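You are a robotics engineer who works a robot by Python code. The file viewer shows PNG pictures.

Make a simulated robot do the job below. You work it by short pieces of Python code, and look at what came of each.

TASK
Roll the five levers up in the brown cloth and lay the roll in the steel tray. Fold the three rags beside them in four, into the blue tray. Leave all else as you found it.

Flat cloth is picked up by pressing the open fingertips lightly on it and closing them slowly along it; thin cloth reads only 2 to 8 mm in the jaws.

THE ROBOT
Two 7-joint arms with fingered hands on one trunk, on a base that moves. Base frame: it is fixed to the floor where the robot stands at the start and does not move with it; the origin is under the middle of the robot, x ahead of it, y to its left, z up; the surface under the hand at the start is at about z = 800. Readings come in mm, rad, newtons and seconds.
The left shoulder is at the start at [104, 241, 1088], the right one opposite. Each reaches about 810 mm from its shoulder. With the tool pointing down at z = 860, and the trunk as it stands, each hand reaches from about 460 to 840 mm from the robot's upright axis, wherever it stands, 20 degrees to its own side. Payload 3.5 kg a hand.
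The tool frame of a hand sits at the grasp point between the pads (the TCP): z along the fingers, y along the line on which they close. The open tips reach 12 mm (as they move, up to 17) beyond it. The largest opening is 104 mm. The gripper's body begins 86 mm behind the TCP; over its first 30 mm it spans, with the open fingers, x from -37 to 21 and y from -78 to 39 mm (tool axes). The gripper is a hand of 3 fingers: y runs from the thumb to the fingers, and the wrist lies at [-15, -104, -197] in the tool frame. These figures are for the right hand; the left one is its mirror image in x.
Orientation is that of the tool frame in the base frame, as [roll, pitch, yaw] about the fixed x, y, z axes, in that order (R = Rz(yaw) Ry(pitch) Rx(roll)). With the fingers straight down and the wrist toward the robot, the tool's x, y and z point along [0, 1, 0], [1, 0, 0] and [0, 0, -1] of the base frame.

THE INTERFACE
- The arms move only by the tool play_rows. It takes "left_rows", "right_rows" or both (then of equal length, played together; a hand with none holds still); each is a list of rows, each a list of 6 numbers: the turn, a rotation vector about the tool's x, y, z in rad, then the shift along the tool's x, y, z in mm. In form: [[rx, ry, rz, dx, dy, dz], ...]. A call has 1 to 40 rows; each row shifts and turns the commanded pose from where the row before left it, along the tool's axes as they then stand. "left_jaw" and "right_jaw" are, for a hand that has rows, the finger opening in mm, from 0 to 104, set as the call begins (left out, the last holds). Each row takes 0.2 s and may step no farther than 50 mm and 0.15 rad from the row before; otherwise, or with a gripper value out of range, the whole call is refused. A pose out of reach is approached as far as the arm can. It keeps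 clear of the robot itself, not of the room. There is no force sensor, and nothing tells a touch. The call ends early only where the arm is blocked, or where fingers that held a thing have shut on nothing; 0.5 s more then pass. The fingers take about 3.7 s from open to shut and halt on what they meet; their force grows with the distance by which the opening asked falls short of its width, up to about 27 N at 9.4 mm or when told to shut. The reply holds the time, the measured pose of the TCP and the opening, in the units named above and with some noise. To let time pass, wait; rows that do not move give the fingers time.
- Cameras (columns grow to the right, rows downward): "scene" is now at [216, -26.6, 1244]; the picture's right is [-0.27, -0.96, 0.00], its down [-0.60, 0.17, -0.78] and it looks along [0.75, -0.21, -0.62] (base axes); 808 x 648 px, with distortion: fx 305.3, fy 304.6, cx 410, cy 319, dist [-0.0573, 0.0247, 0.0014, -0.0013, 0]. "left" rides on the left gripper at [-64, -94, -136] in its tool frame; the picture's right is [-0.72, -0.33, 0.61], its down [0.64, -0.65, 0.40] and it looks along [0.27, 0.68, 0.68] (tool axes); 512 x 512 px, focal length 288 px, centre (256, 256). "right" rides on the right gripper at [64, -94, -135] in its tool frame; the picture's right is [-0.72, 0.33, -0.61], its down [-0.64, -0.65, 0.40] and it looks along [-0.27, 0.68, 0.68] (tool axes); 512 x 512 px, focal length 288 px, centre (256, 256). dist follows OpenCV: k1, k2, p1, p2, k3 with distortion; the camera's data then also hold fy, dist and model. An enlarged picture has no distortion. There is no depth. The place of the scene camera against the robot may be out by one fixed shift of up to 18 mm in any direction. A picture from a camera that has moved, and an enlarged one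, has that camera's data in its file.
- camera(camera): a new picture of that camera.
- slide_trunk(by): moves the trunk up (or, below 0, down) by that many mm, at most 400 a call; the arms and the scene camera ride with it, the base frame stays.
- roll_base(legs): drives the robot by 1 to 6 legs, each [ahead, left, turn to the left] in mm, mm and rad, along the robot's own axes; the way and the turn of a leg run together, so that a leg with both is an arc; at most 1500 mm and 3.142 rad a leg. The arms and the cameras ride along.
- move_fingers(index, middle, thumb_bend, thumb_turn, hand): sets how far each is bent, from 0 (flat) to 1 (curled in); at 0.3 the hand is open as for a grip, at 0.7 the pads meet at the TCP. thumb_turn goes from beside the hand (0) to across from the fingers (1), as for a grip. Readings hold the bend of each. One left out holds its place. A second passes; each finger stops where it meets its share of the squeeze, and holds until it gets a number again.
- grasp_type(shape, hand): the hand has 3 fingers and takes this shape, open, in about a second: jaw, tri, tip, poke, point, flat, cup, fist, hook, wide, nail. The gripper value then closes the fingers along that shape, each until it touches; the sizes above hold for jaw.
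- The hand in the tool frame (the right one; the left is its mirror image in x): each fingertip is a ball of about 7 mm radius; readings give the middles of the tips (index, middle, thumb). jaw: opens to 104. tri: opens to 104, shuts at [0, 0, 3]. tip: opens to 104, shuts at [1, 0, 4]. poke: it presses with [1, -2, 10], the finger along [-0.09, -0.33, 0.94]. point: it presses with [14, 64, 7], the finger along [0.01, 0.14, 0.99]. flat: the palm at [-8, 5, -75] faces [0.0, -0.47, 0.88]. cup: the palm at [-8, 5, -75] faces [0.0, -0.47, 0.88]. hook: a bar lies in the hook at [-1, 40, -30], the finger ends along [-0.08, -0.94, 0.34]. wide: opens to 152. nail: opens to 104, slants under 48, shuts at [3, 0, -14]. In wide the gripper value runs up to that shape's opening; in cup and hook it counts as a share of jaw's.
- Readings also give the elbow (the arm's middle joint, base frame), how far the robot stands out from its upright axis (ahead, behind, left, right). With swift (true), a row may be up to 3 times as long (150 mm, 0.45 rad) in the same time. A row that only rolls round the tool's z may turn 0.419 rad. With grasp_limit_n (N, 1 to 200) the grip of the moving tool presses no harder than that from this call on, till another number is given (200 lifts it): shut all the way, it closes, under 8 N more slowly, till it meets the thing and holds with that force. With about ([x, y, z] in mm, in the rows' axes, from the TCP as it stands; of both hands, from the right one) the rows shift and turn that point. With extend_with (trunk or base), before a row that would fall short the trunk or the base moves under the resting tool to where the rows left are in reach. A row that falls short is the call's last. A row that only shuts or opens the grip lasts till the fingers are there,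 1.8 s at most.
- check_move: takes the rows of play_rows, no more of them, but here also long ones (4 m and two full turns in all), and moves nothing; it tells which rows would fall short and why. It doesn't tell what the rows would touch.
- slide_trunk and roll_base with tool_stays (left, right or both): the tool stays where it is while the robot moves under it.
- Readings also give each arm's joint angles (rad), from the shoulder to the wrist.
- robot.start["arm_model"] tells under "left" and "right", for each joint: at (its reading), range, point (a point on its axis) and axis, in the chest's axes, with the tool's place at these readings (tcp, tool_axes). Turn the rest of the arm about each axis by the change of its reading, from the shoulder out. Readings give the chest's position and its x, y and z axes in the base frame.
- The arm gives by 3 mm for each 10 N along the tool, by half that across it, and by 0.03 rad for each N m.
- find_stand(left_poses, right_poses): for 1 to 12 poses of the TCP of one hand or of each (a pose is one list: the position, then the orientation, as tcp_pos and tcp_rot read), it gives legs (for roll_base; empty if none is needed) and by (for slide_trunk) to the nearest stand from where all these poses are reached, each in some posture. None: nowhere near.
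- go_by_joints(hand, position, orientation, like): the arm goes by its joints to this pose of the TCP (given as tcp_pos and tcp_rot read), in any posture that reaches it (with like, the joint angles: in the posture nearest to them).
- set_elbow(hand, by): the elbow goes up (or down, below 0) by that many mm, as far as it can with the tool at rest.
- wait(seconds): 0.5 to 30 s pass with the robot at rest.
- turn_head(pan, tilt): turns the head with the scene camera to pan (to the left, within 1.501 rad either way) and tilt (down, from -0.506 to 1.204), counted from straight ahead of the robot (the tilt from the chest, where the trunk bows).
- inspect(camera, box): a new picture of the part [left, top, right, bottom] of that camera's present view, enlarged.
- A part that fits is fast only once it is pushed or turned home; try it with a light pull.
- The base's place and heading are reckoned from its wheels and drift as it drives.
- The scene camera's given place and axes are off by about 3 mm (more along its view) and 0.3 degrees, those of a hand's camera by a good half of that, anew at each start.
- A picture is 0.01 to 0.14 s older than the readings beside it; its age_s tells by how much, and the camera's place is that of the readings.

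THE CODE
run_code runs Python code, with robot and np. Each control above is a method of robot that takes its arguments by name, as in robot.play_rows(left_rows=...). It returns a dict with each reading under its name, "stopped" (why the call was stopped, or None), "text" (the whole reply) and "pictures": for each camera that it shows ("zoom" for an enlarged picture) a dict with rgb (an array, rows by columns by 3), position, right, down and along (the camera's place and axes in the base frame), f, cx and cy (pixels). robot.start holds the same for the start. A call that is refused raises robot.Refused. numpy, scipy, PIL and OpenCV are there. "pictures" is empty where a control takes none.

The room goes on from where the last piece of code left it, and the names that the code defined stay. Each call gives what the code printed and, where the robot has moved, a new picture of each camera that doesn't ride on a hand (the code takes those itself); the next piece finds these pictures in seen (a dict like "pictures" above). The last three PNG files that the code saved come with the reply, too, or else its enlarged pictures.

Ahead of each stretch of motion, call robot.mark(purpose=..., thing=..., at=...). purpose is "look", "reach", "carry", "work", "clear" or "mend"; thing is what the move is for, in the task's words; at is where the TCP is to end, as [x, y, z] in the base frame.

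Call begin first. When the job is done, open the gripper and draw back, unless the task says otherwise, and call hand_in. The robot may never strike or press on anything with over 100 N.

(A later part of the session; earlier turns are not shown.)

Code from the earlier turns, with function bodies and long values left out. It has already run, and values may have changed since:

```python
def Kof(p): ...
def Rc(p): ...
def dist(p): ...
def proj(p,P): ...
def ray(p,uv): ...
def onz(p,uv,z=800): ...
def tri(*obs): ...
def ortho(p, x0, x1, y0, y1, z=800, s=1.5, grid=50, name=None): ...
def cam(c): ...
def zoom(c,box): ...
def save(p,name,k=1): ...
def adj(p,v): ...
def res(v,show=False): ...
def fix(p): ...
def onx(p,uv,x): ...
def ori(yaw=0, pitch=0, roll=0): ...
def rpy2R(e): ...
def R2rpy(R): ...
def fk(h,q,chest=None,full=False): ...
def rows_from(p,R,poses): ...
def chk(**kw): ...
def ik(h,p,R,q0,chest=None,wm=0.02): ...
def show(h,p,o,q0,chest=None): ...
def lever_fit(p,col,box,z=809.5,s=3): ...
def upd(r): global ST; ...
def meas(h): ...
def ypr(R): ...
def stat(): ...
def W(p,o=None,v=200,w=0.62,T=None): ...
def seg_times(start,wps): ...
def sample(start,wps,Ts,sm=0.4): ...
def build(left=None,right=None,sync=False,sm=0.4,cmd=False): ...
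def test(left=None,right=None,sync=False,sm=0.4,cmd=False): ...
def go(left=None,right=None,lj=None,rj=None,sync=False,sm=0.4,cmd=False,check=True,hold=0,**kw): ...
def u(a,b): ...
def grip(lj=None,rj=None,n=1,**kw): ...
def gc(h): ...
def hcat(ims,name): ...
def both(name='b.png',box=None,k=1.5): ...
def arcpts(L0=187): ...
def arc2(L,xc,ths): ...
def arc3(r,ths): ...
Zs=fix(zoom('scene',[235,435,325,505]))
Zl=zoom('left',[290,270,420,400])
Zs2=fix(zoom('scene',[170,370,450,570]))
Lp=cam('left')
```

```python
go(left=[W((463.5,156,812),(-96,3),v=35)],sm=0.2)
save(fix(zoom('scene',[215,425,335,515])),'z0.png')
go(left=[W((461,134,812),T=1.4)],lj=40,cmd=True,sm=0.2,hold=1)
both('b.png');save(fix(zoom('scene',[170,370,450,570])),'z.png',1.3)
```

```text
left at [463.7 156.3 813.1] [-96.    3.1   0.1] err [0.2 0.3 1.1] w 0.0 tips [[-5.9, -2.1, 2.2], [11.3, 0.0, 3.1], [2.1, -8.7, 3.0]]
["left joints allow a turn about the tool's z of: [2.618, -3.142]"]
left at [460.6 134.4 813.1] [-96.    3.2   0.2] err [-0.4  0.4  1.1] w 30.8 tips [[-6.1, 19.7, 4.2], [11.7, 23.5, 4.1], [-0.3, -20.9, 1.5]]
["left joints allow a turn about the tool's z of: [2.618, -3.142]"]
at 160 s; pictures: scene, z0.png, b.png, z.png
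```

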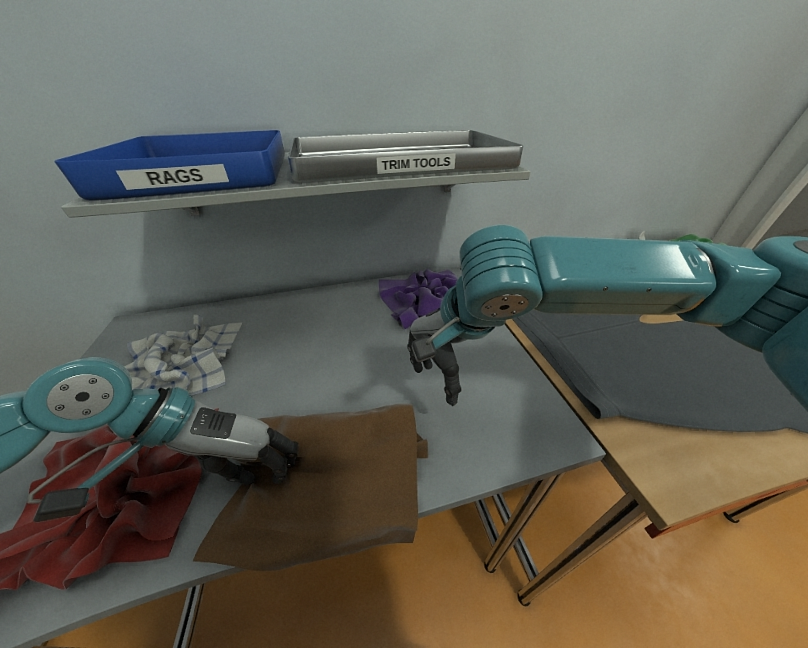

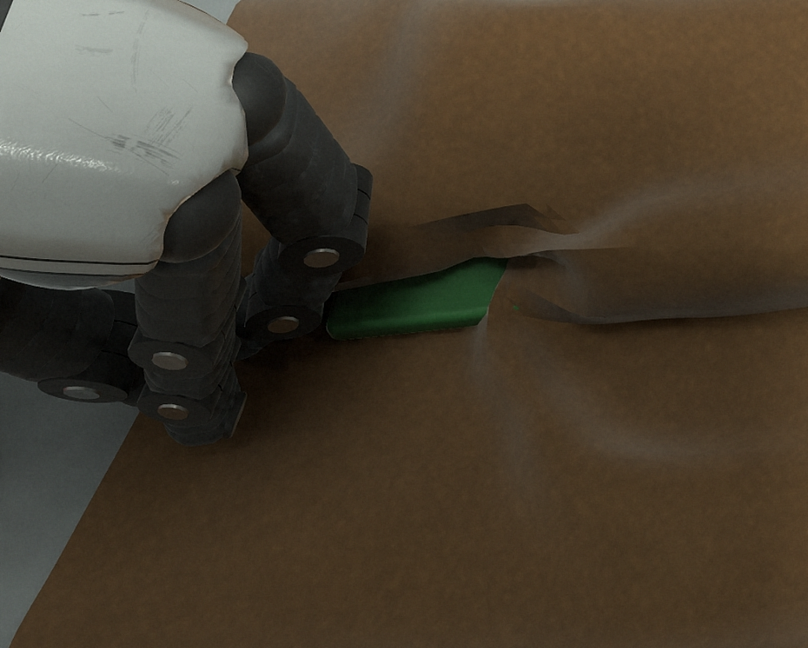

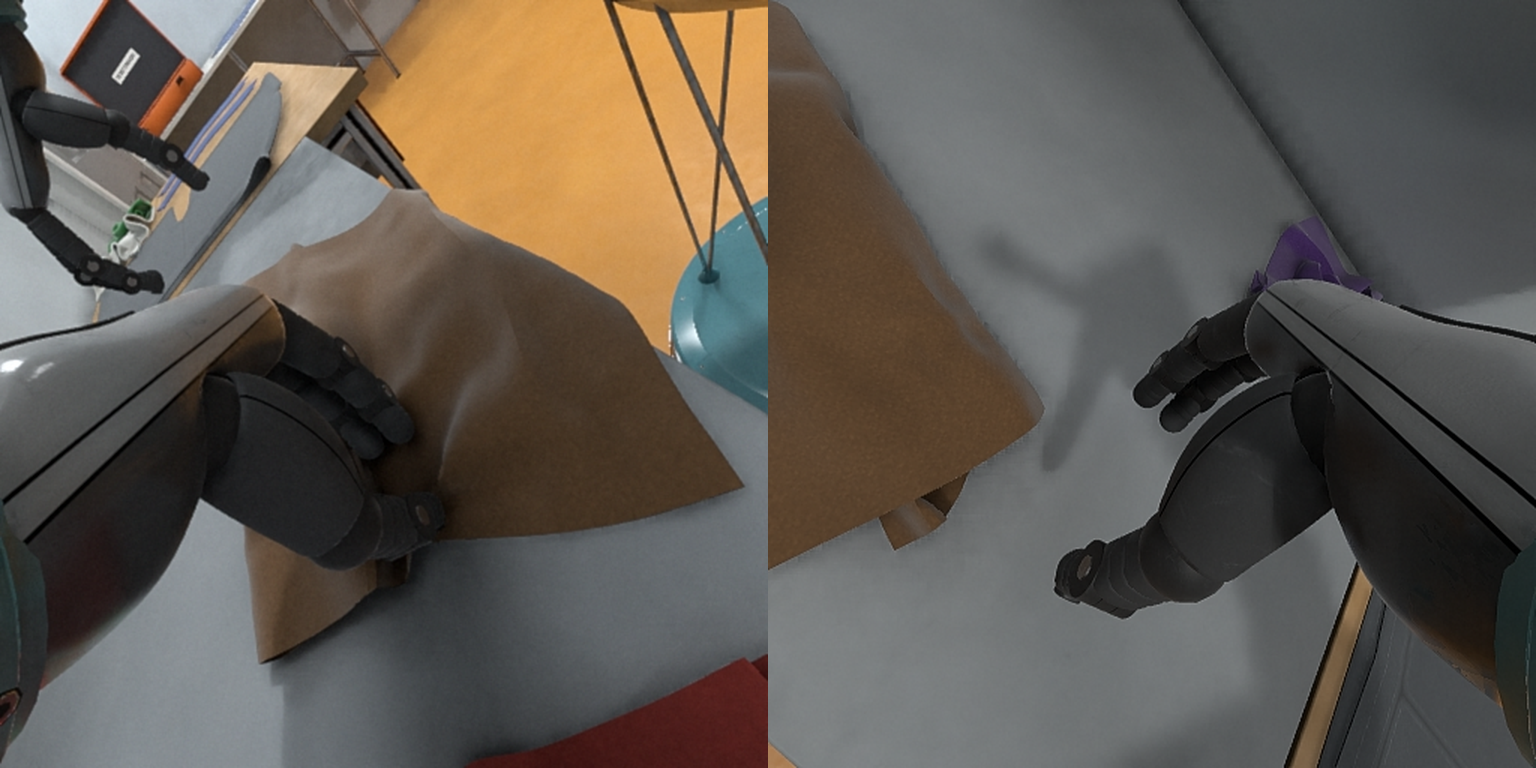

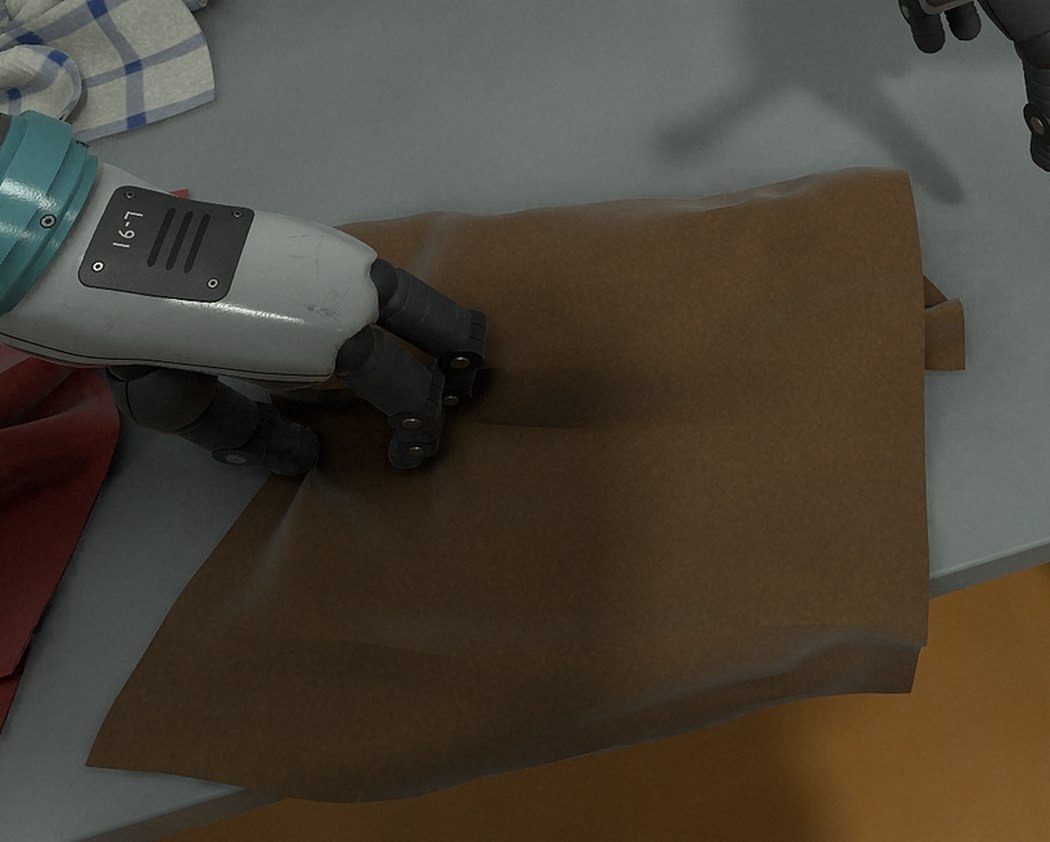

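```python
robot.mark(purpose='mend',thing='free end of the brown cloth',at=[424,-35,812])
lw=[W((461,138,850),v=80),W((445,146,855),(-40,1)),W((426,146,835),(-14,1),v=80)];rw=[W((440,-40,865),(10,0)),W((424,-35,835),(10,1),v=80)]
print(test(left=lw+[W((426,146,811))],right=rw+[W((424,-35,811))],cmd=False))
go(left=lw,right=rw,lj=36,rj=36,cmd=True)
both('b.png');save(fix(zoom('scene',[170,370,450,570])),'z.png',1.3)
```

```text
every row is in reach
left at [427.5 145.5 834.3] [-14.2   1.   -0.2] err [ 1.5 -0.5 -0.7] w 35.6 tips [[-5.6, 24.8, 5.1], [11.7, 25.1, 3.5], [0.0, -26.3, 2.5]]
right at [424.3 -34.8 834.4] [10.   0.7  0. ] err [ 0.3  0.2 -0.6] w 36.7 tips [[5.7, 25.0, 3.8], [-11.6, 24.7, 4.3], [0.2, -26.4, 3.0]]
["left joints allow a turn about the tool's z of: [4.363, 0.0]", "right joints allow a turn about the tool's z of: [1.396, -4.363]"]
at 165 s; pictures: scene, b.png, z.png
```

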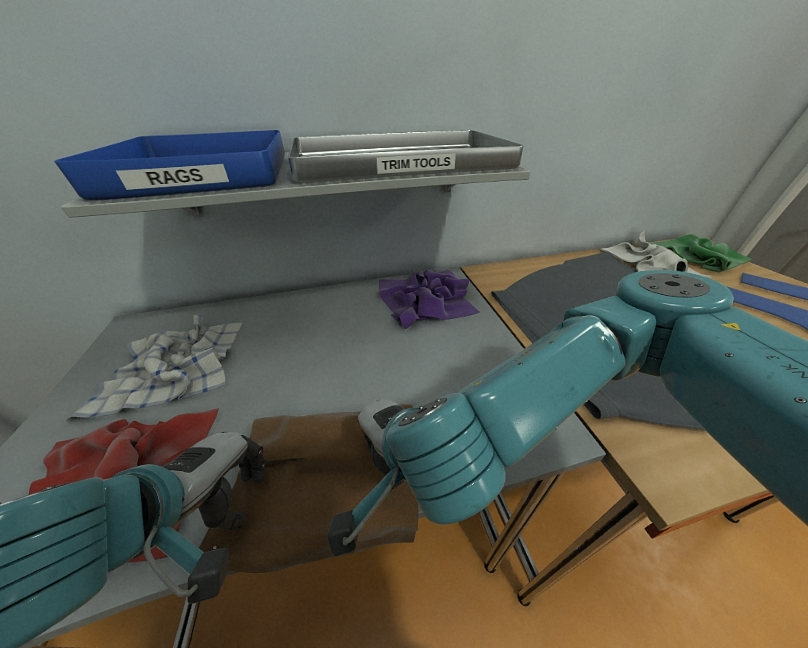

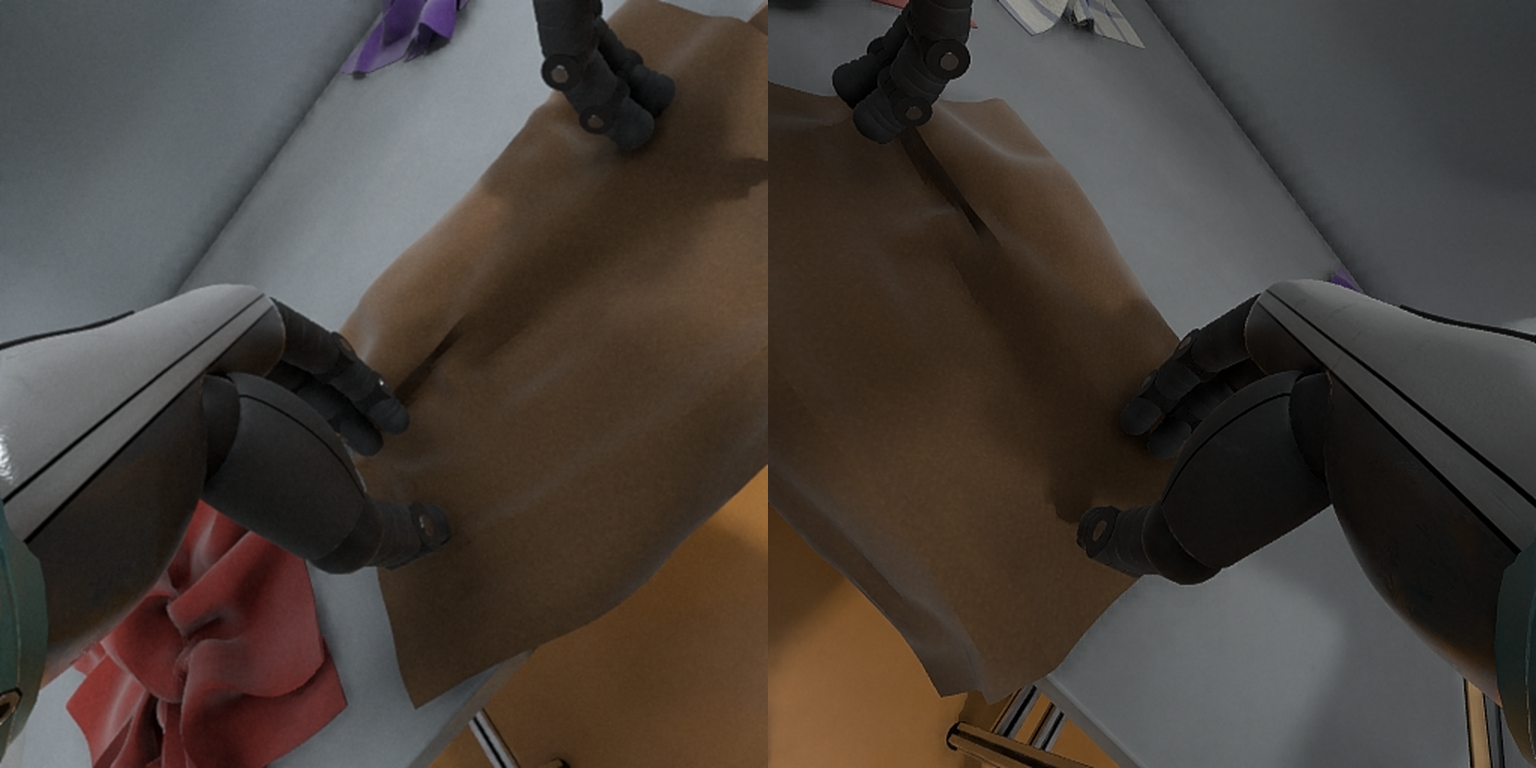

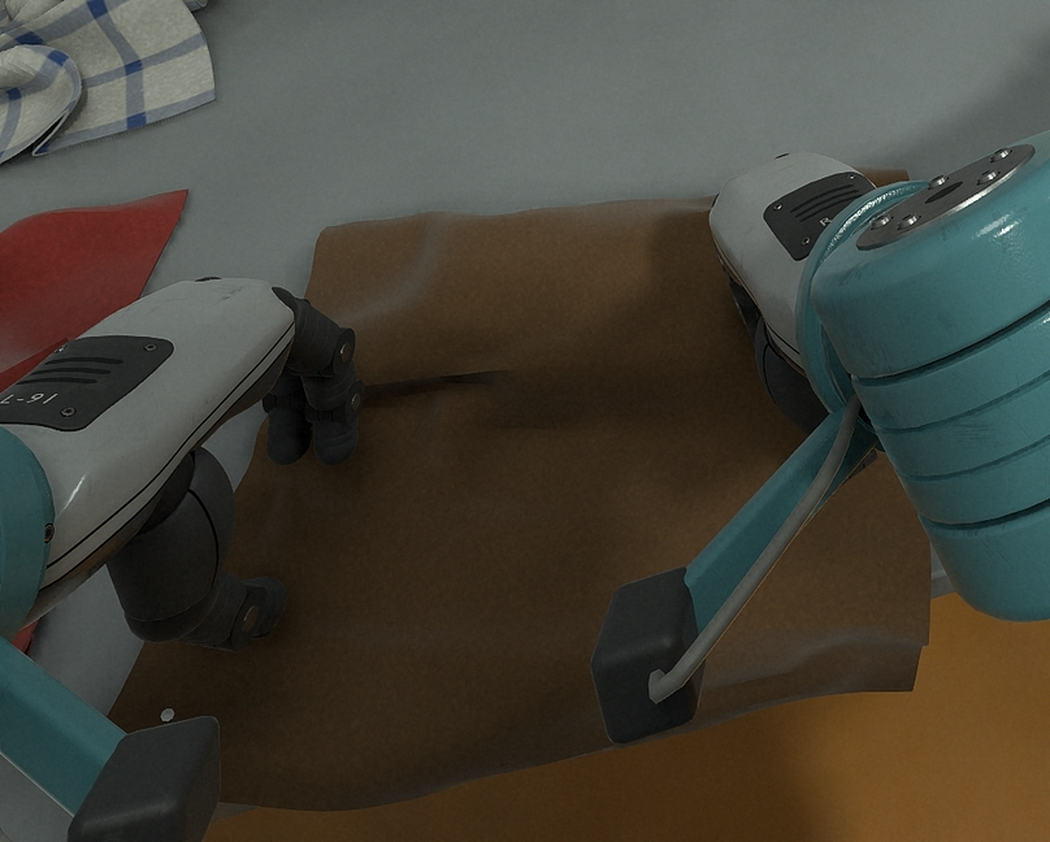

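```python
lw=[W((426,146,811),(-14,0.8),v=40)];rw=[W((402,-35,830),(10,0.8),v=60),W((402,-35,811),v=40)]
print(test(left=lw,right=rw))
go(left=lw,right=rw,rj=32)
go(left=[W((442,142,811),T=1.2)],right=[W((416,-32.5,811),T=1.1)],lj=0,rj=0,cmd=True,sm=0.2,hold=2,grasp_limit_n=12)
both('b0.png')
go(left=[W((445,142,850),(-12,-4),v=70),W((470,142,895),(-10,-8),v=90)],right=[W((420,-33,850),(10,-4),v=70),W((452,-35,900),(10,-8),v=90)],cmd=True,sync=True)
both('b.png');save(fix(zoom('scene',[170,370,450,570])),'z.png',1.3)
```

```text
every row is in reach
left at [424.9 146.7 812.8] [-13.9   1.    0.1] err [-1.1  0.7  1.8] w 36.1 tips [[-5.6, 24.8, 5.1], [11.7, 25.1, 3.5], [0.0, -26.3, 2.5]]
right at [401.3 -34.9 812.8] [10.   0.8  0.1] err [-0.7  0.1  1.8] w 31.2 tips [[6.1, 22.7, 4.0], [-11.7, 23.7, 3.8], [0.6, -24.0, 3.5]]
["left joints allow a turn about the tool's z of: [4.363, -1.396]", "right joints allow a turn about the tool's z of: [1.222, -1.222]"]
left at [440.6 142.7 813.6] [-13.9   1.2   0.1] err [-1.4  0.7  2.6] w 0.0 tips [[-6.3, 5.0, 5.0], [10.4, 0.7, 5.1], [-0.7, -7.7, 5.0]]
right at [415.3 -32.  813. ] [10.1  1.   0.2] err [-0.7  0.5  2. ] w 0.0 tips [[5.1, 1.2, 4.1], [-11.2, -1.4, 4.2], [-1.4, -4.8, 3.6]]
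["left joints allow a turn about the tool's z of: [4.189, -1.571]", "right joints allow a turn about the tool's z of: [1.222, -1.222]"]
left at [468.4 143.1 896. ] [-10.   -7.5   0.2] err [-1.6  1.1  1. ] w 0.0 tips [[-3.1, 6.0, 5.5], [10.4, 0.7, 5.1], [-0.1, -7.4, 4.9]]
right at [451.6 -35.5 900.3] [10.1 -7.4  0.1] err [-0.4 -0.5  0.3] w 0.0 tips [[6.9, 3.9, 4.0], [-11.0, 3.1, 3.6], [-1.3, -4.3, 2.9]]
["left joints allow a turn about the tool's z of: [3.84, -2.443]", "right joints allow a turn about the tool's z of: [2.269, -4.014]"]
at 175 s; pictures: scene, b0.png, b.png, z.png
```

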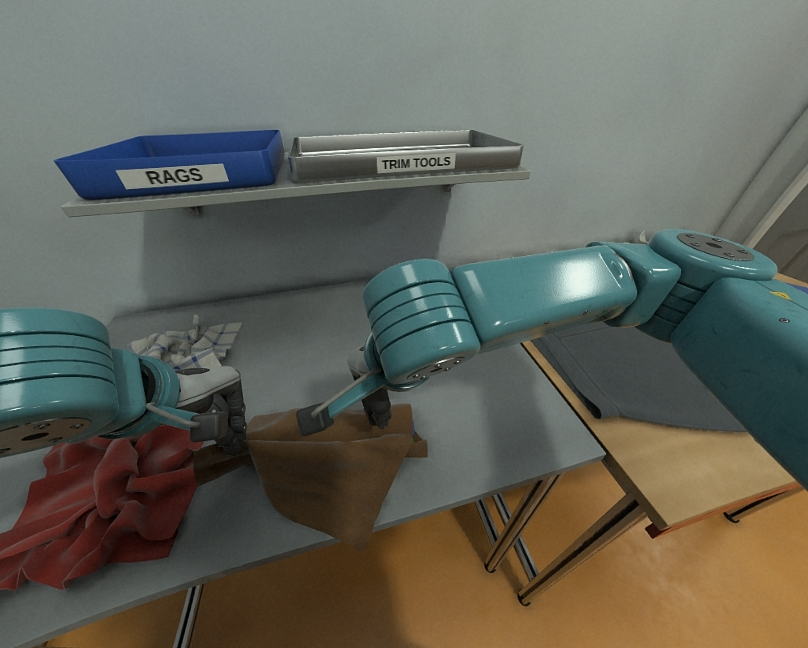

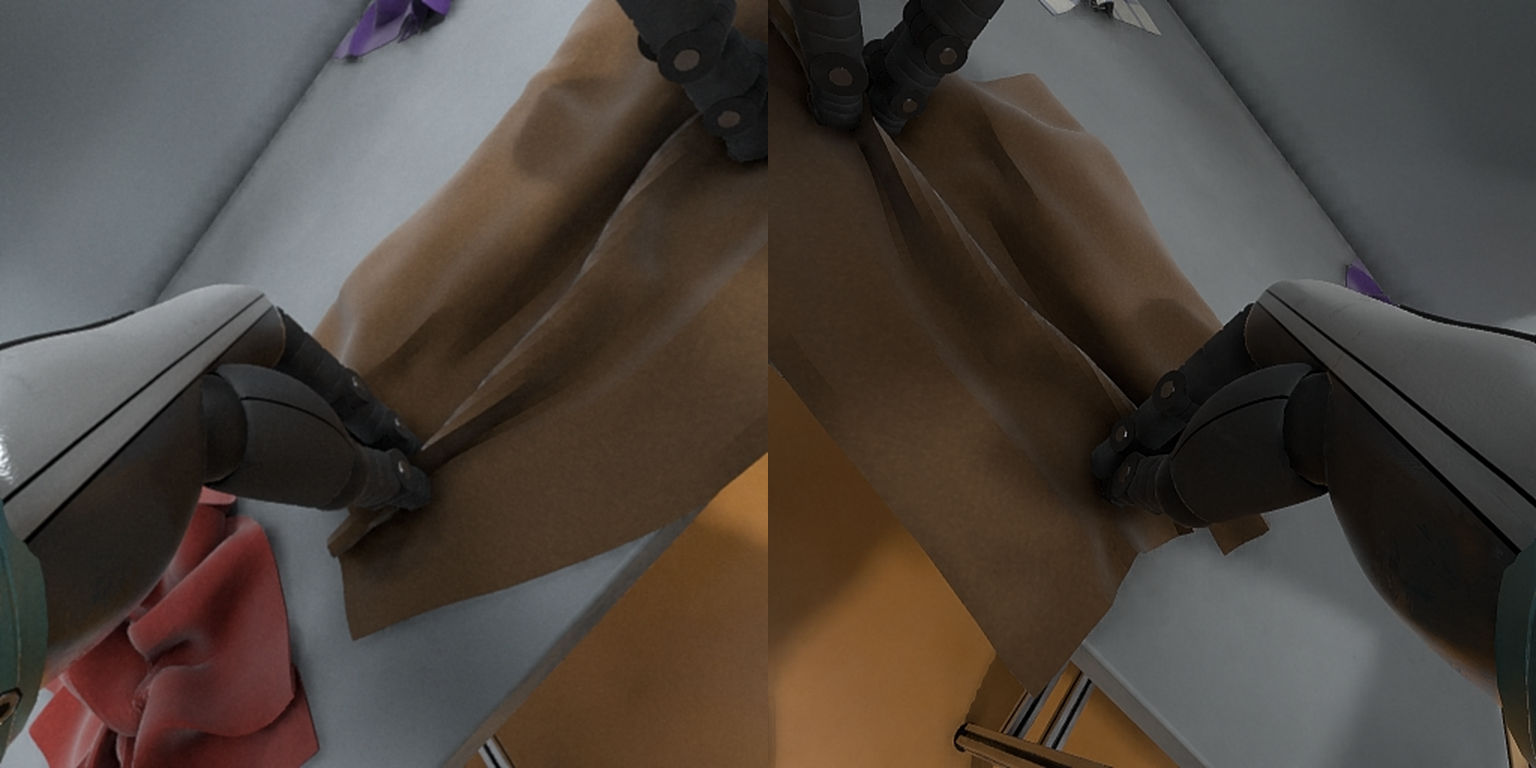

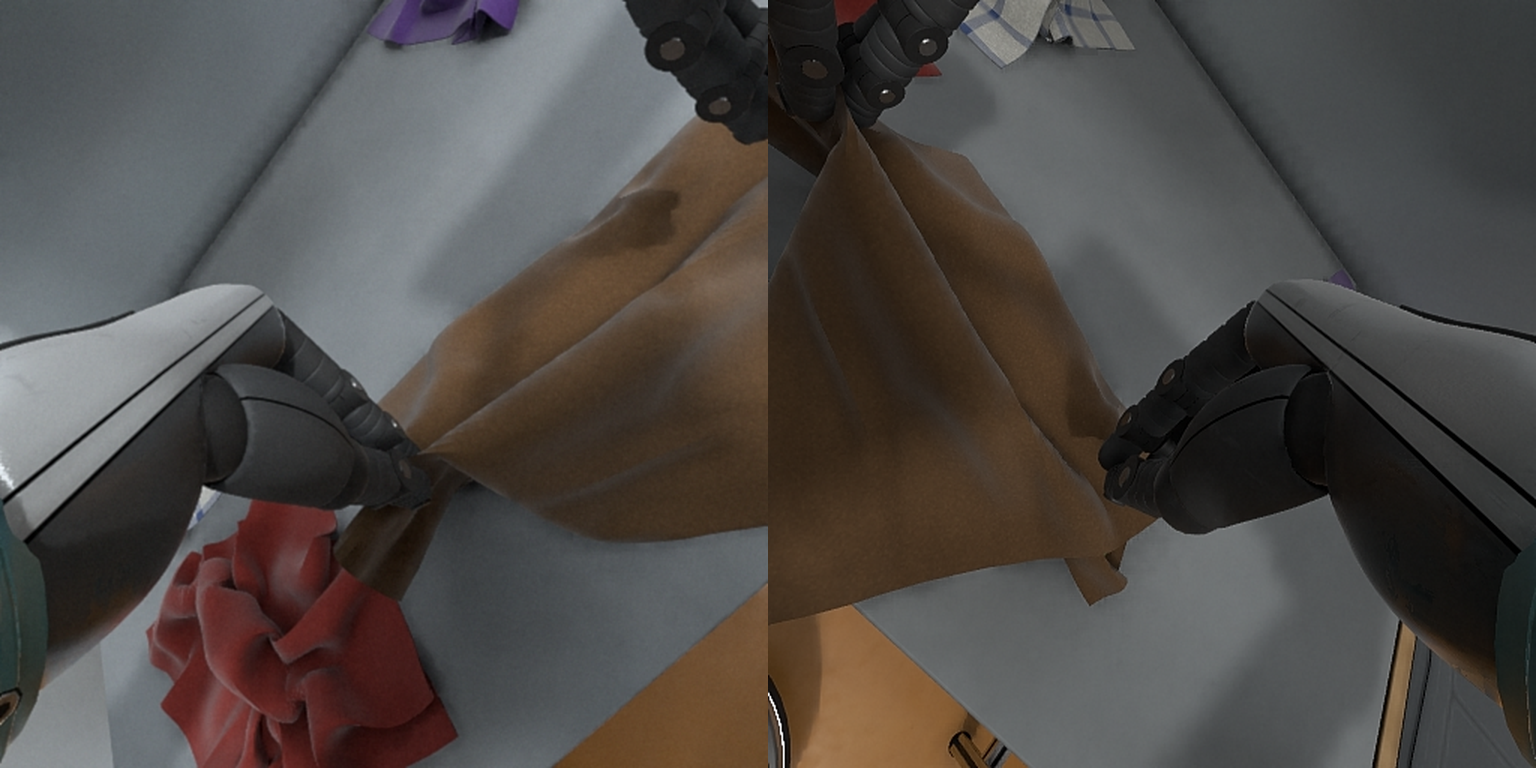

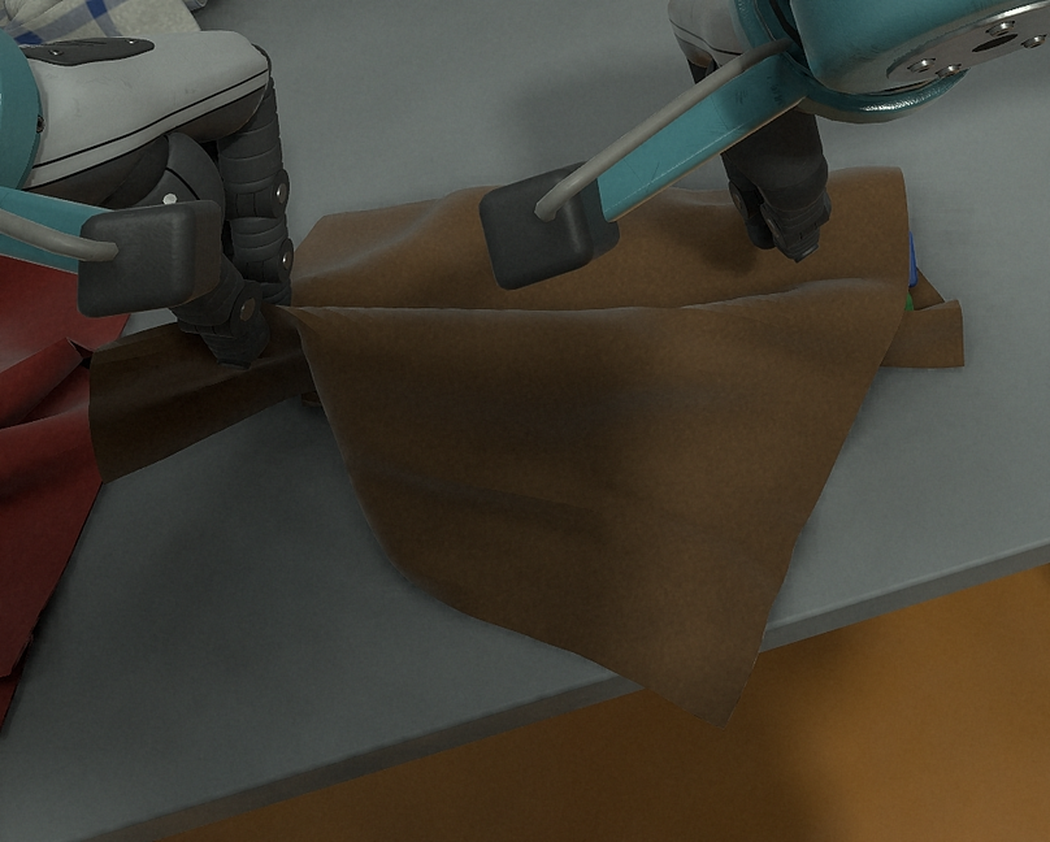

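```python
go(left=[W((510,142,925),(-14,-8),v=70)],right=[W((420,-40,880),(25,0),v=60)],cmd=True,rj=42)
both('b.png');Zs=fix(zoom('scene',[170,370,450,570]));save(Zs,'z.png',1.3);Rp=cam('right')
hcat([ortho(p,330,570,-120,200,z=802,s=2.4,grid=20) for p in(Zs,Rp)],'o1.png')
```

```text
left at [507.8 142.9 926.1] [-13.6  -7.9   0.2] err [-2.2  0.9  1.1] w 0.0 tips [[-3.1, 6.0, 5.5], [10.4, 0.7, 5.1], [-0.1, -7.4, 4.9]]
right at [419.9 -39.5 880.6] [25.   0.4  0.2] err [-0.1  0.5  0.6] w 42.2 tips [[5.7, 27.7, 4.6], [-11.1, 28.3, 4.0], [0.5, -29.2, 2.0]]
["left joints allow a turn about the tool's z of: [3.491, -2.618]", "right joints allow a turn about the tool's z of: [1.571, -3.84]"]
at 182 s; pictures: scene, b.png, z.png, o1.png
```

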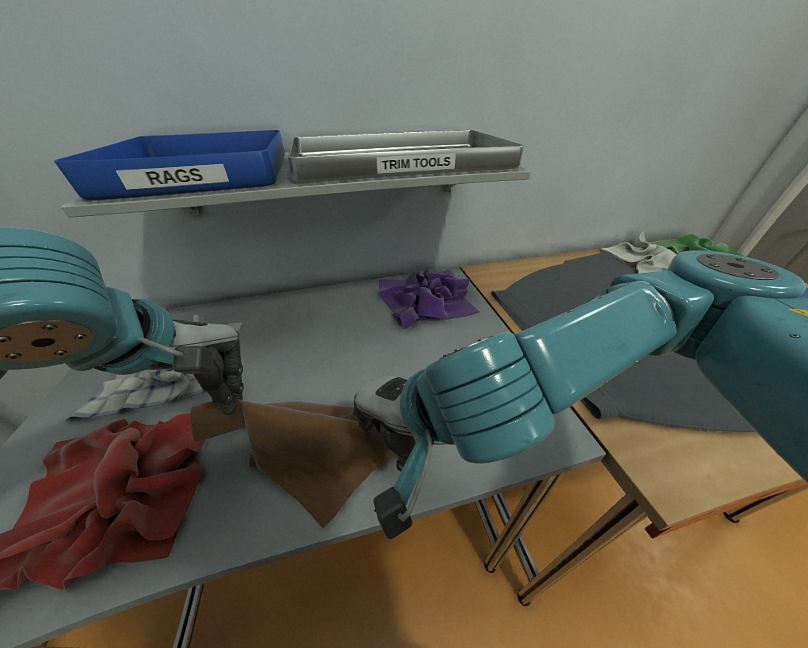

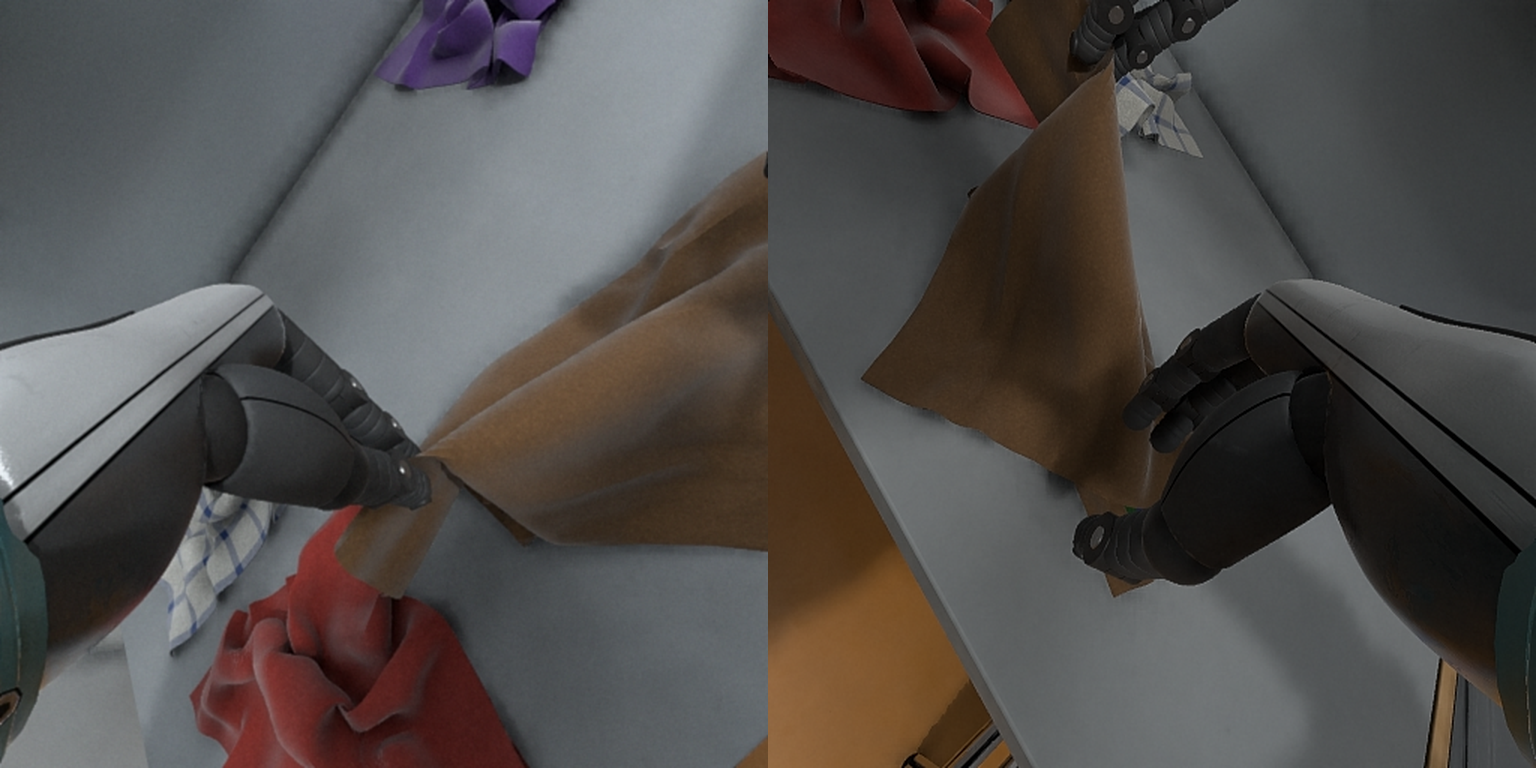

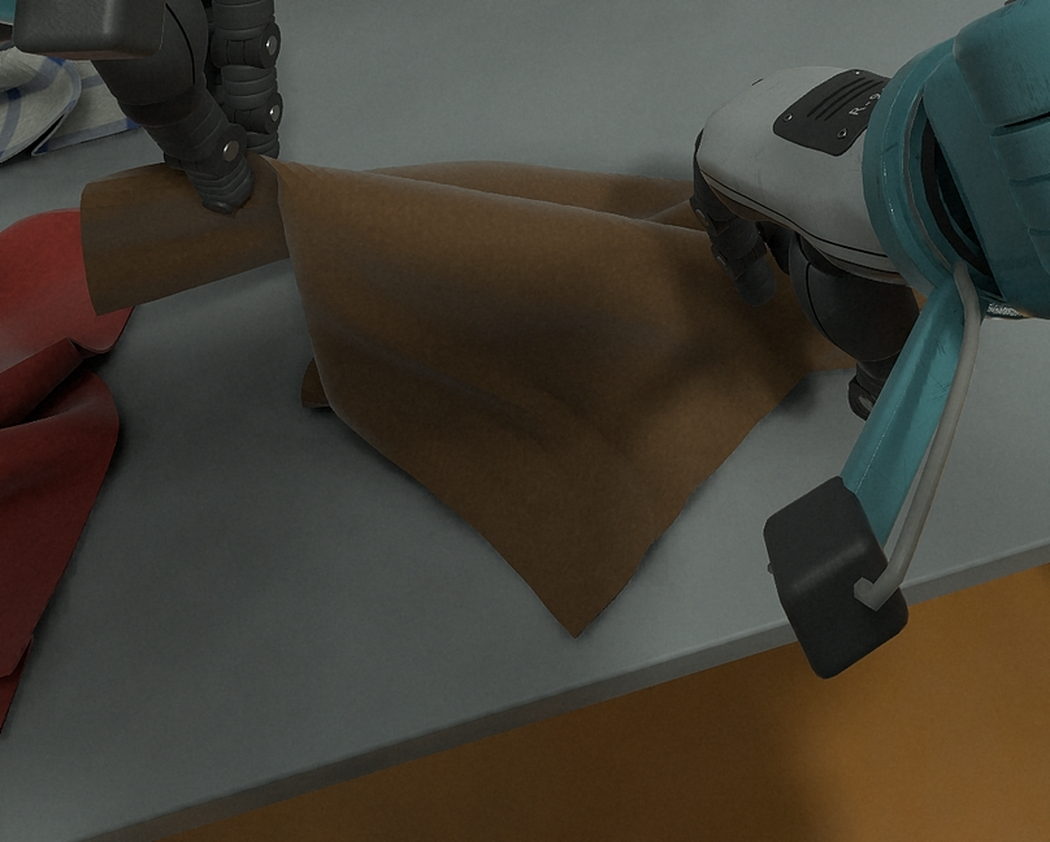

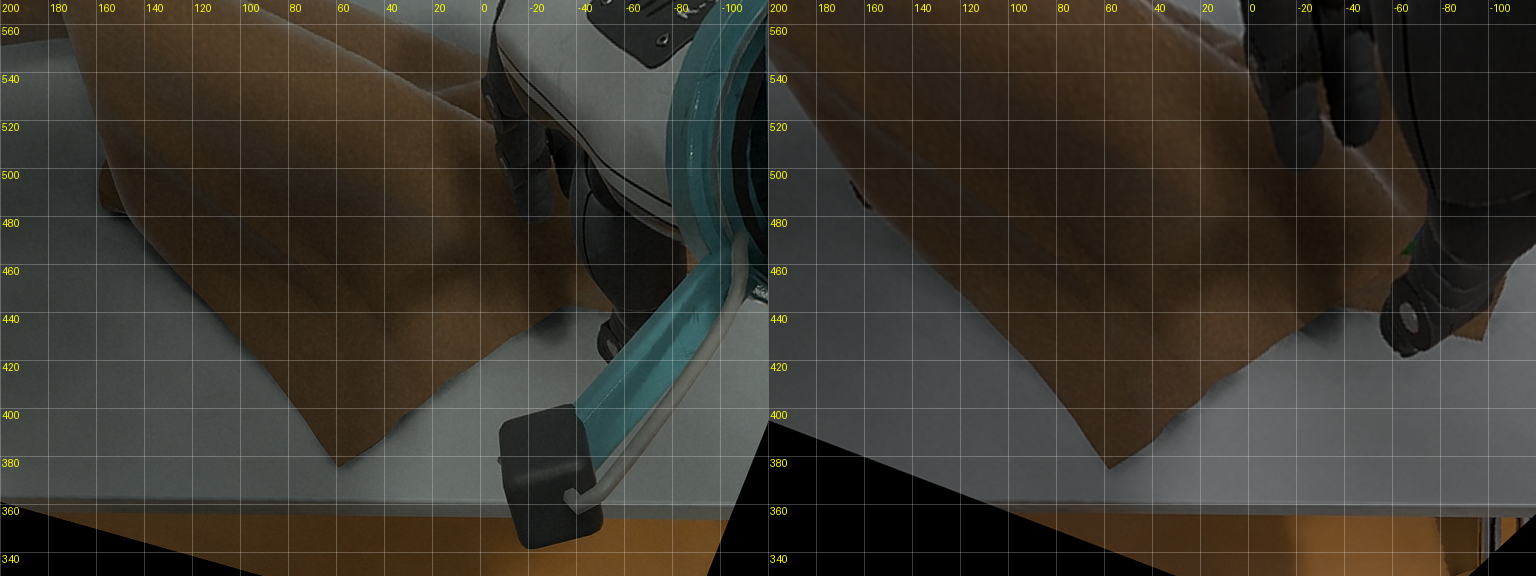

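```python
robot.mark(purpose='mend',thing='right corner of the brown cloth',at=[412,55,810])
rw=[W((412,55,850),(8,0.4),v=100),W((412,55,809.8),v=45)]
print(test(right=rw))
go(right=rw,rj=34)
go(right=[W((422,56,809.8),T=1.1)],rj=0,cmd=True,sm=0.2,hold=2,grasp_limit_n=18)
both('b0.png')
go(right=[W((430,48,850),(10,-4),v=70)],cmd=True)
both('b.png')
```

```text
every row is in reach
right at [412.3  54.8 812.3] [8.2 0.3 0. ] err [ 0.3 -0.2  2.5] w 35.2 tips [[6.5, 23.8, 3.4], [-11.3, 24.4, 3.8], [-0.1, -24.1, 3.2]]
["right joints allow a turn about the tool's z of: [1.396, -2.967]"]
right at [421.3  55.8 813.3] [8.3 0.3 0.1] err [-0.7 -0.2  3.5] w 0.0 tips [[6.0, 3.9, 3.7], [-10.0, 1.2, 5.3], [0.5, -7.3, 4.6]]
["right joints allow a turn about the tool's z of: [1.396, -2.967]"]
right at [430.1  47.5 849.2] [ 9.8 -3.8 -0. ] err [ 0.1 -0.5 -0.8] w 0.0 tips [[4.4, 4.2, 4.2], [-10.0, 1.2, 5.3], [0.5, -7.3, 4.6]]
["right joints allow a turn about the tool's z of: [0.873, -2.967]"]
at 194 s; pictures: scene, b0.png, b.png
```

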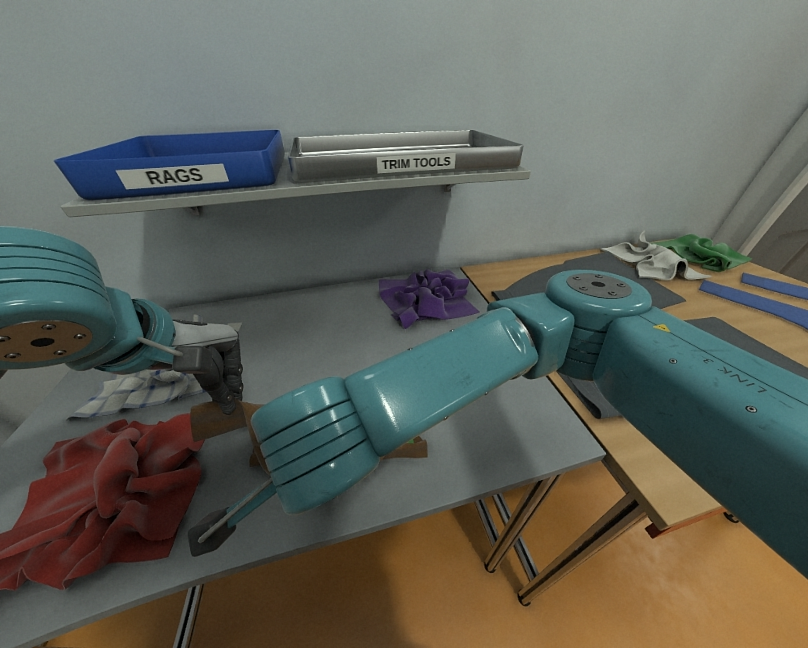

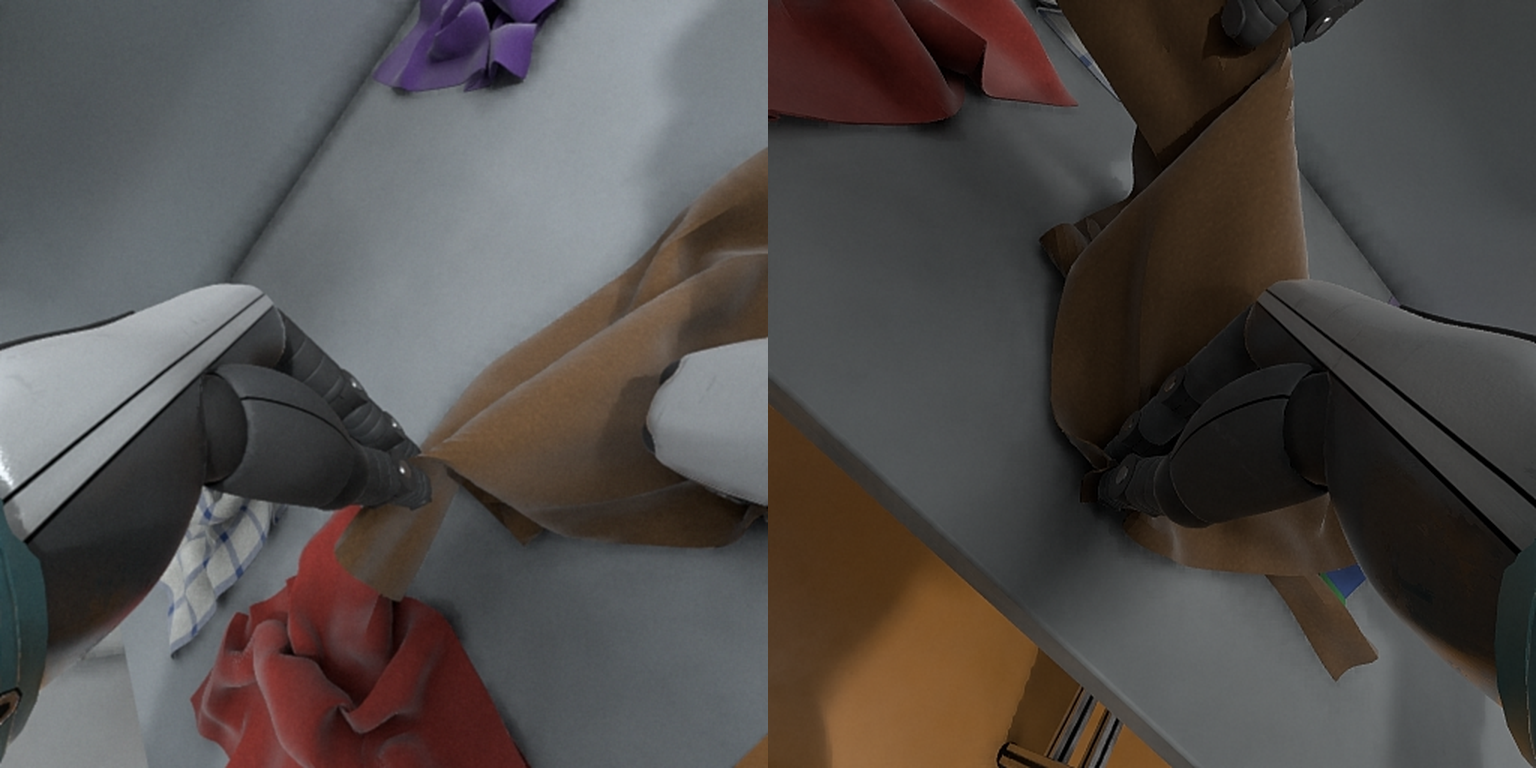

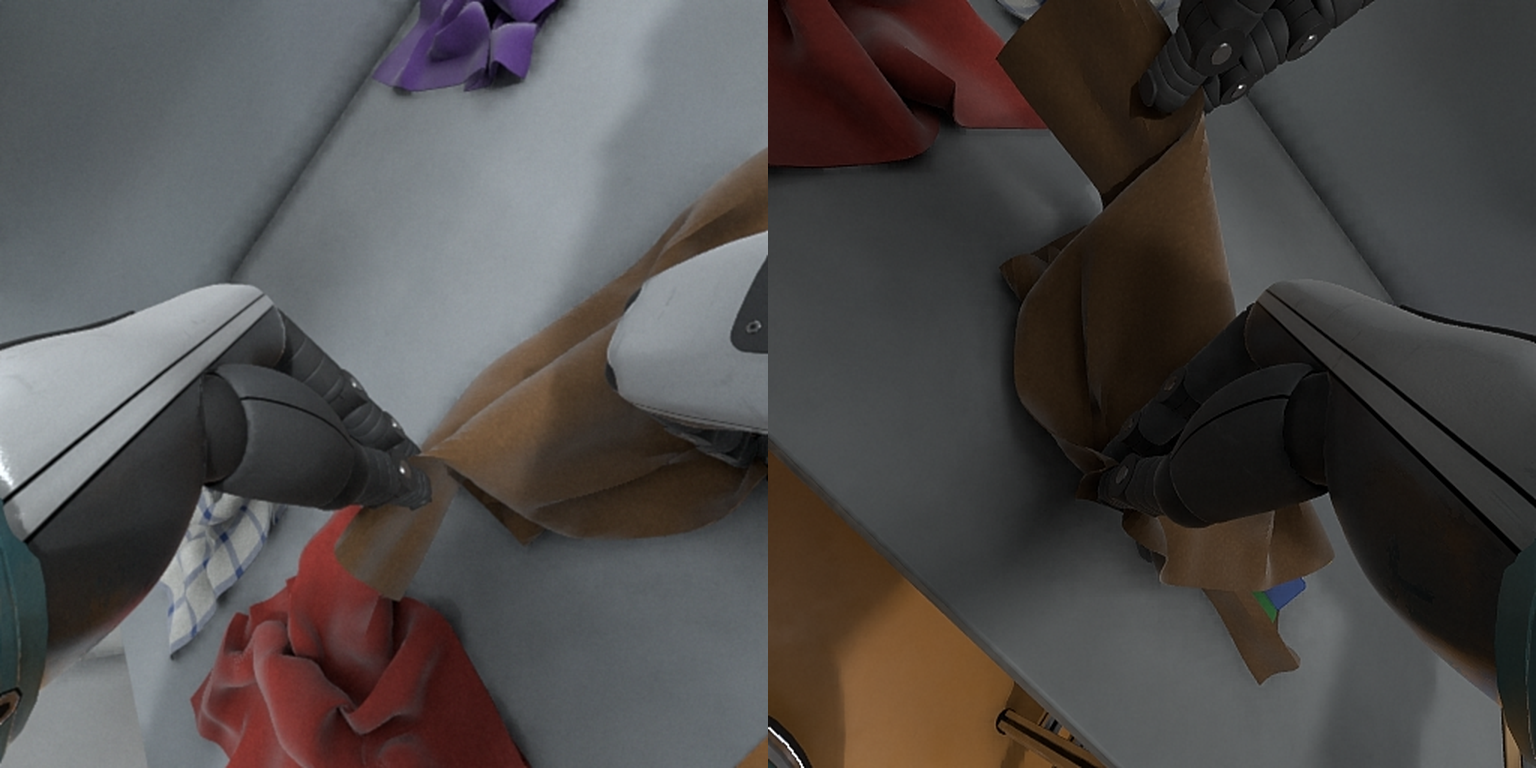

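```python
robot.mark(purpose='mend',thing='brown cloth, opening the wrap',at=[640,-55,935])
go(left=[W((520,142,930),(-12,-5),v=100),W((560,142,935),(-10,0),v=100),W((625,140,905),v=100)],right=[W((455,-40,935),(10,-8),v=110),W((545,-52,980),(10,0),v=110),W((640,-54,945),v=110)],cmd=True,sync=True)
both('b.png');Zs=fix(zoom('scene',[170,320,450,520]));save(Zs,'z.png',1.3)
```

```text
left at [622.6 140.7 906.8] [-10.2   0.4   0.1] err [-2.4  0.7  1.8] w 0.0 tips [[-8.0, 5.8, 4.9], [9.5, -1.4, 4.7], [-3.2, -7.6, 5.1]]
right at [639.7 -54.6 944.4] [10.  -0.4 -0.3] err [-0.3 -0.6 -0.6] w 0.0 tips [[4.4, 4.2, 4.2], [-9.6, 2.0, 4.7], [0.5, -7.3, 4.6]]
["left joints allow a turn about the tool's z of: [1.745, -2.094]", "right joints allow a turn about the tool's z of: [1.571, -1.571]"]
at 201 s; pictures: scene, b.png, z.png
```

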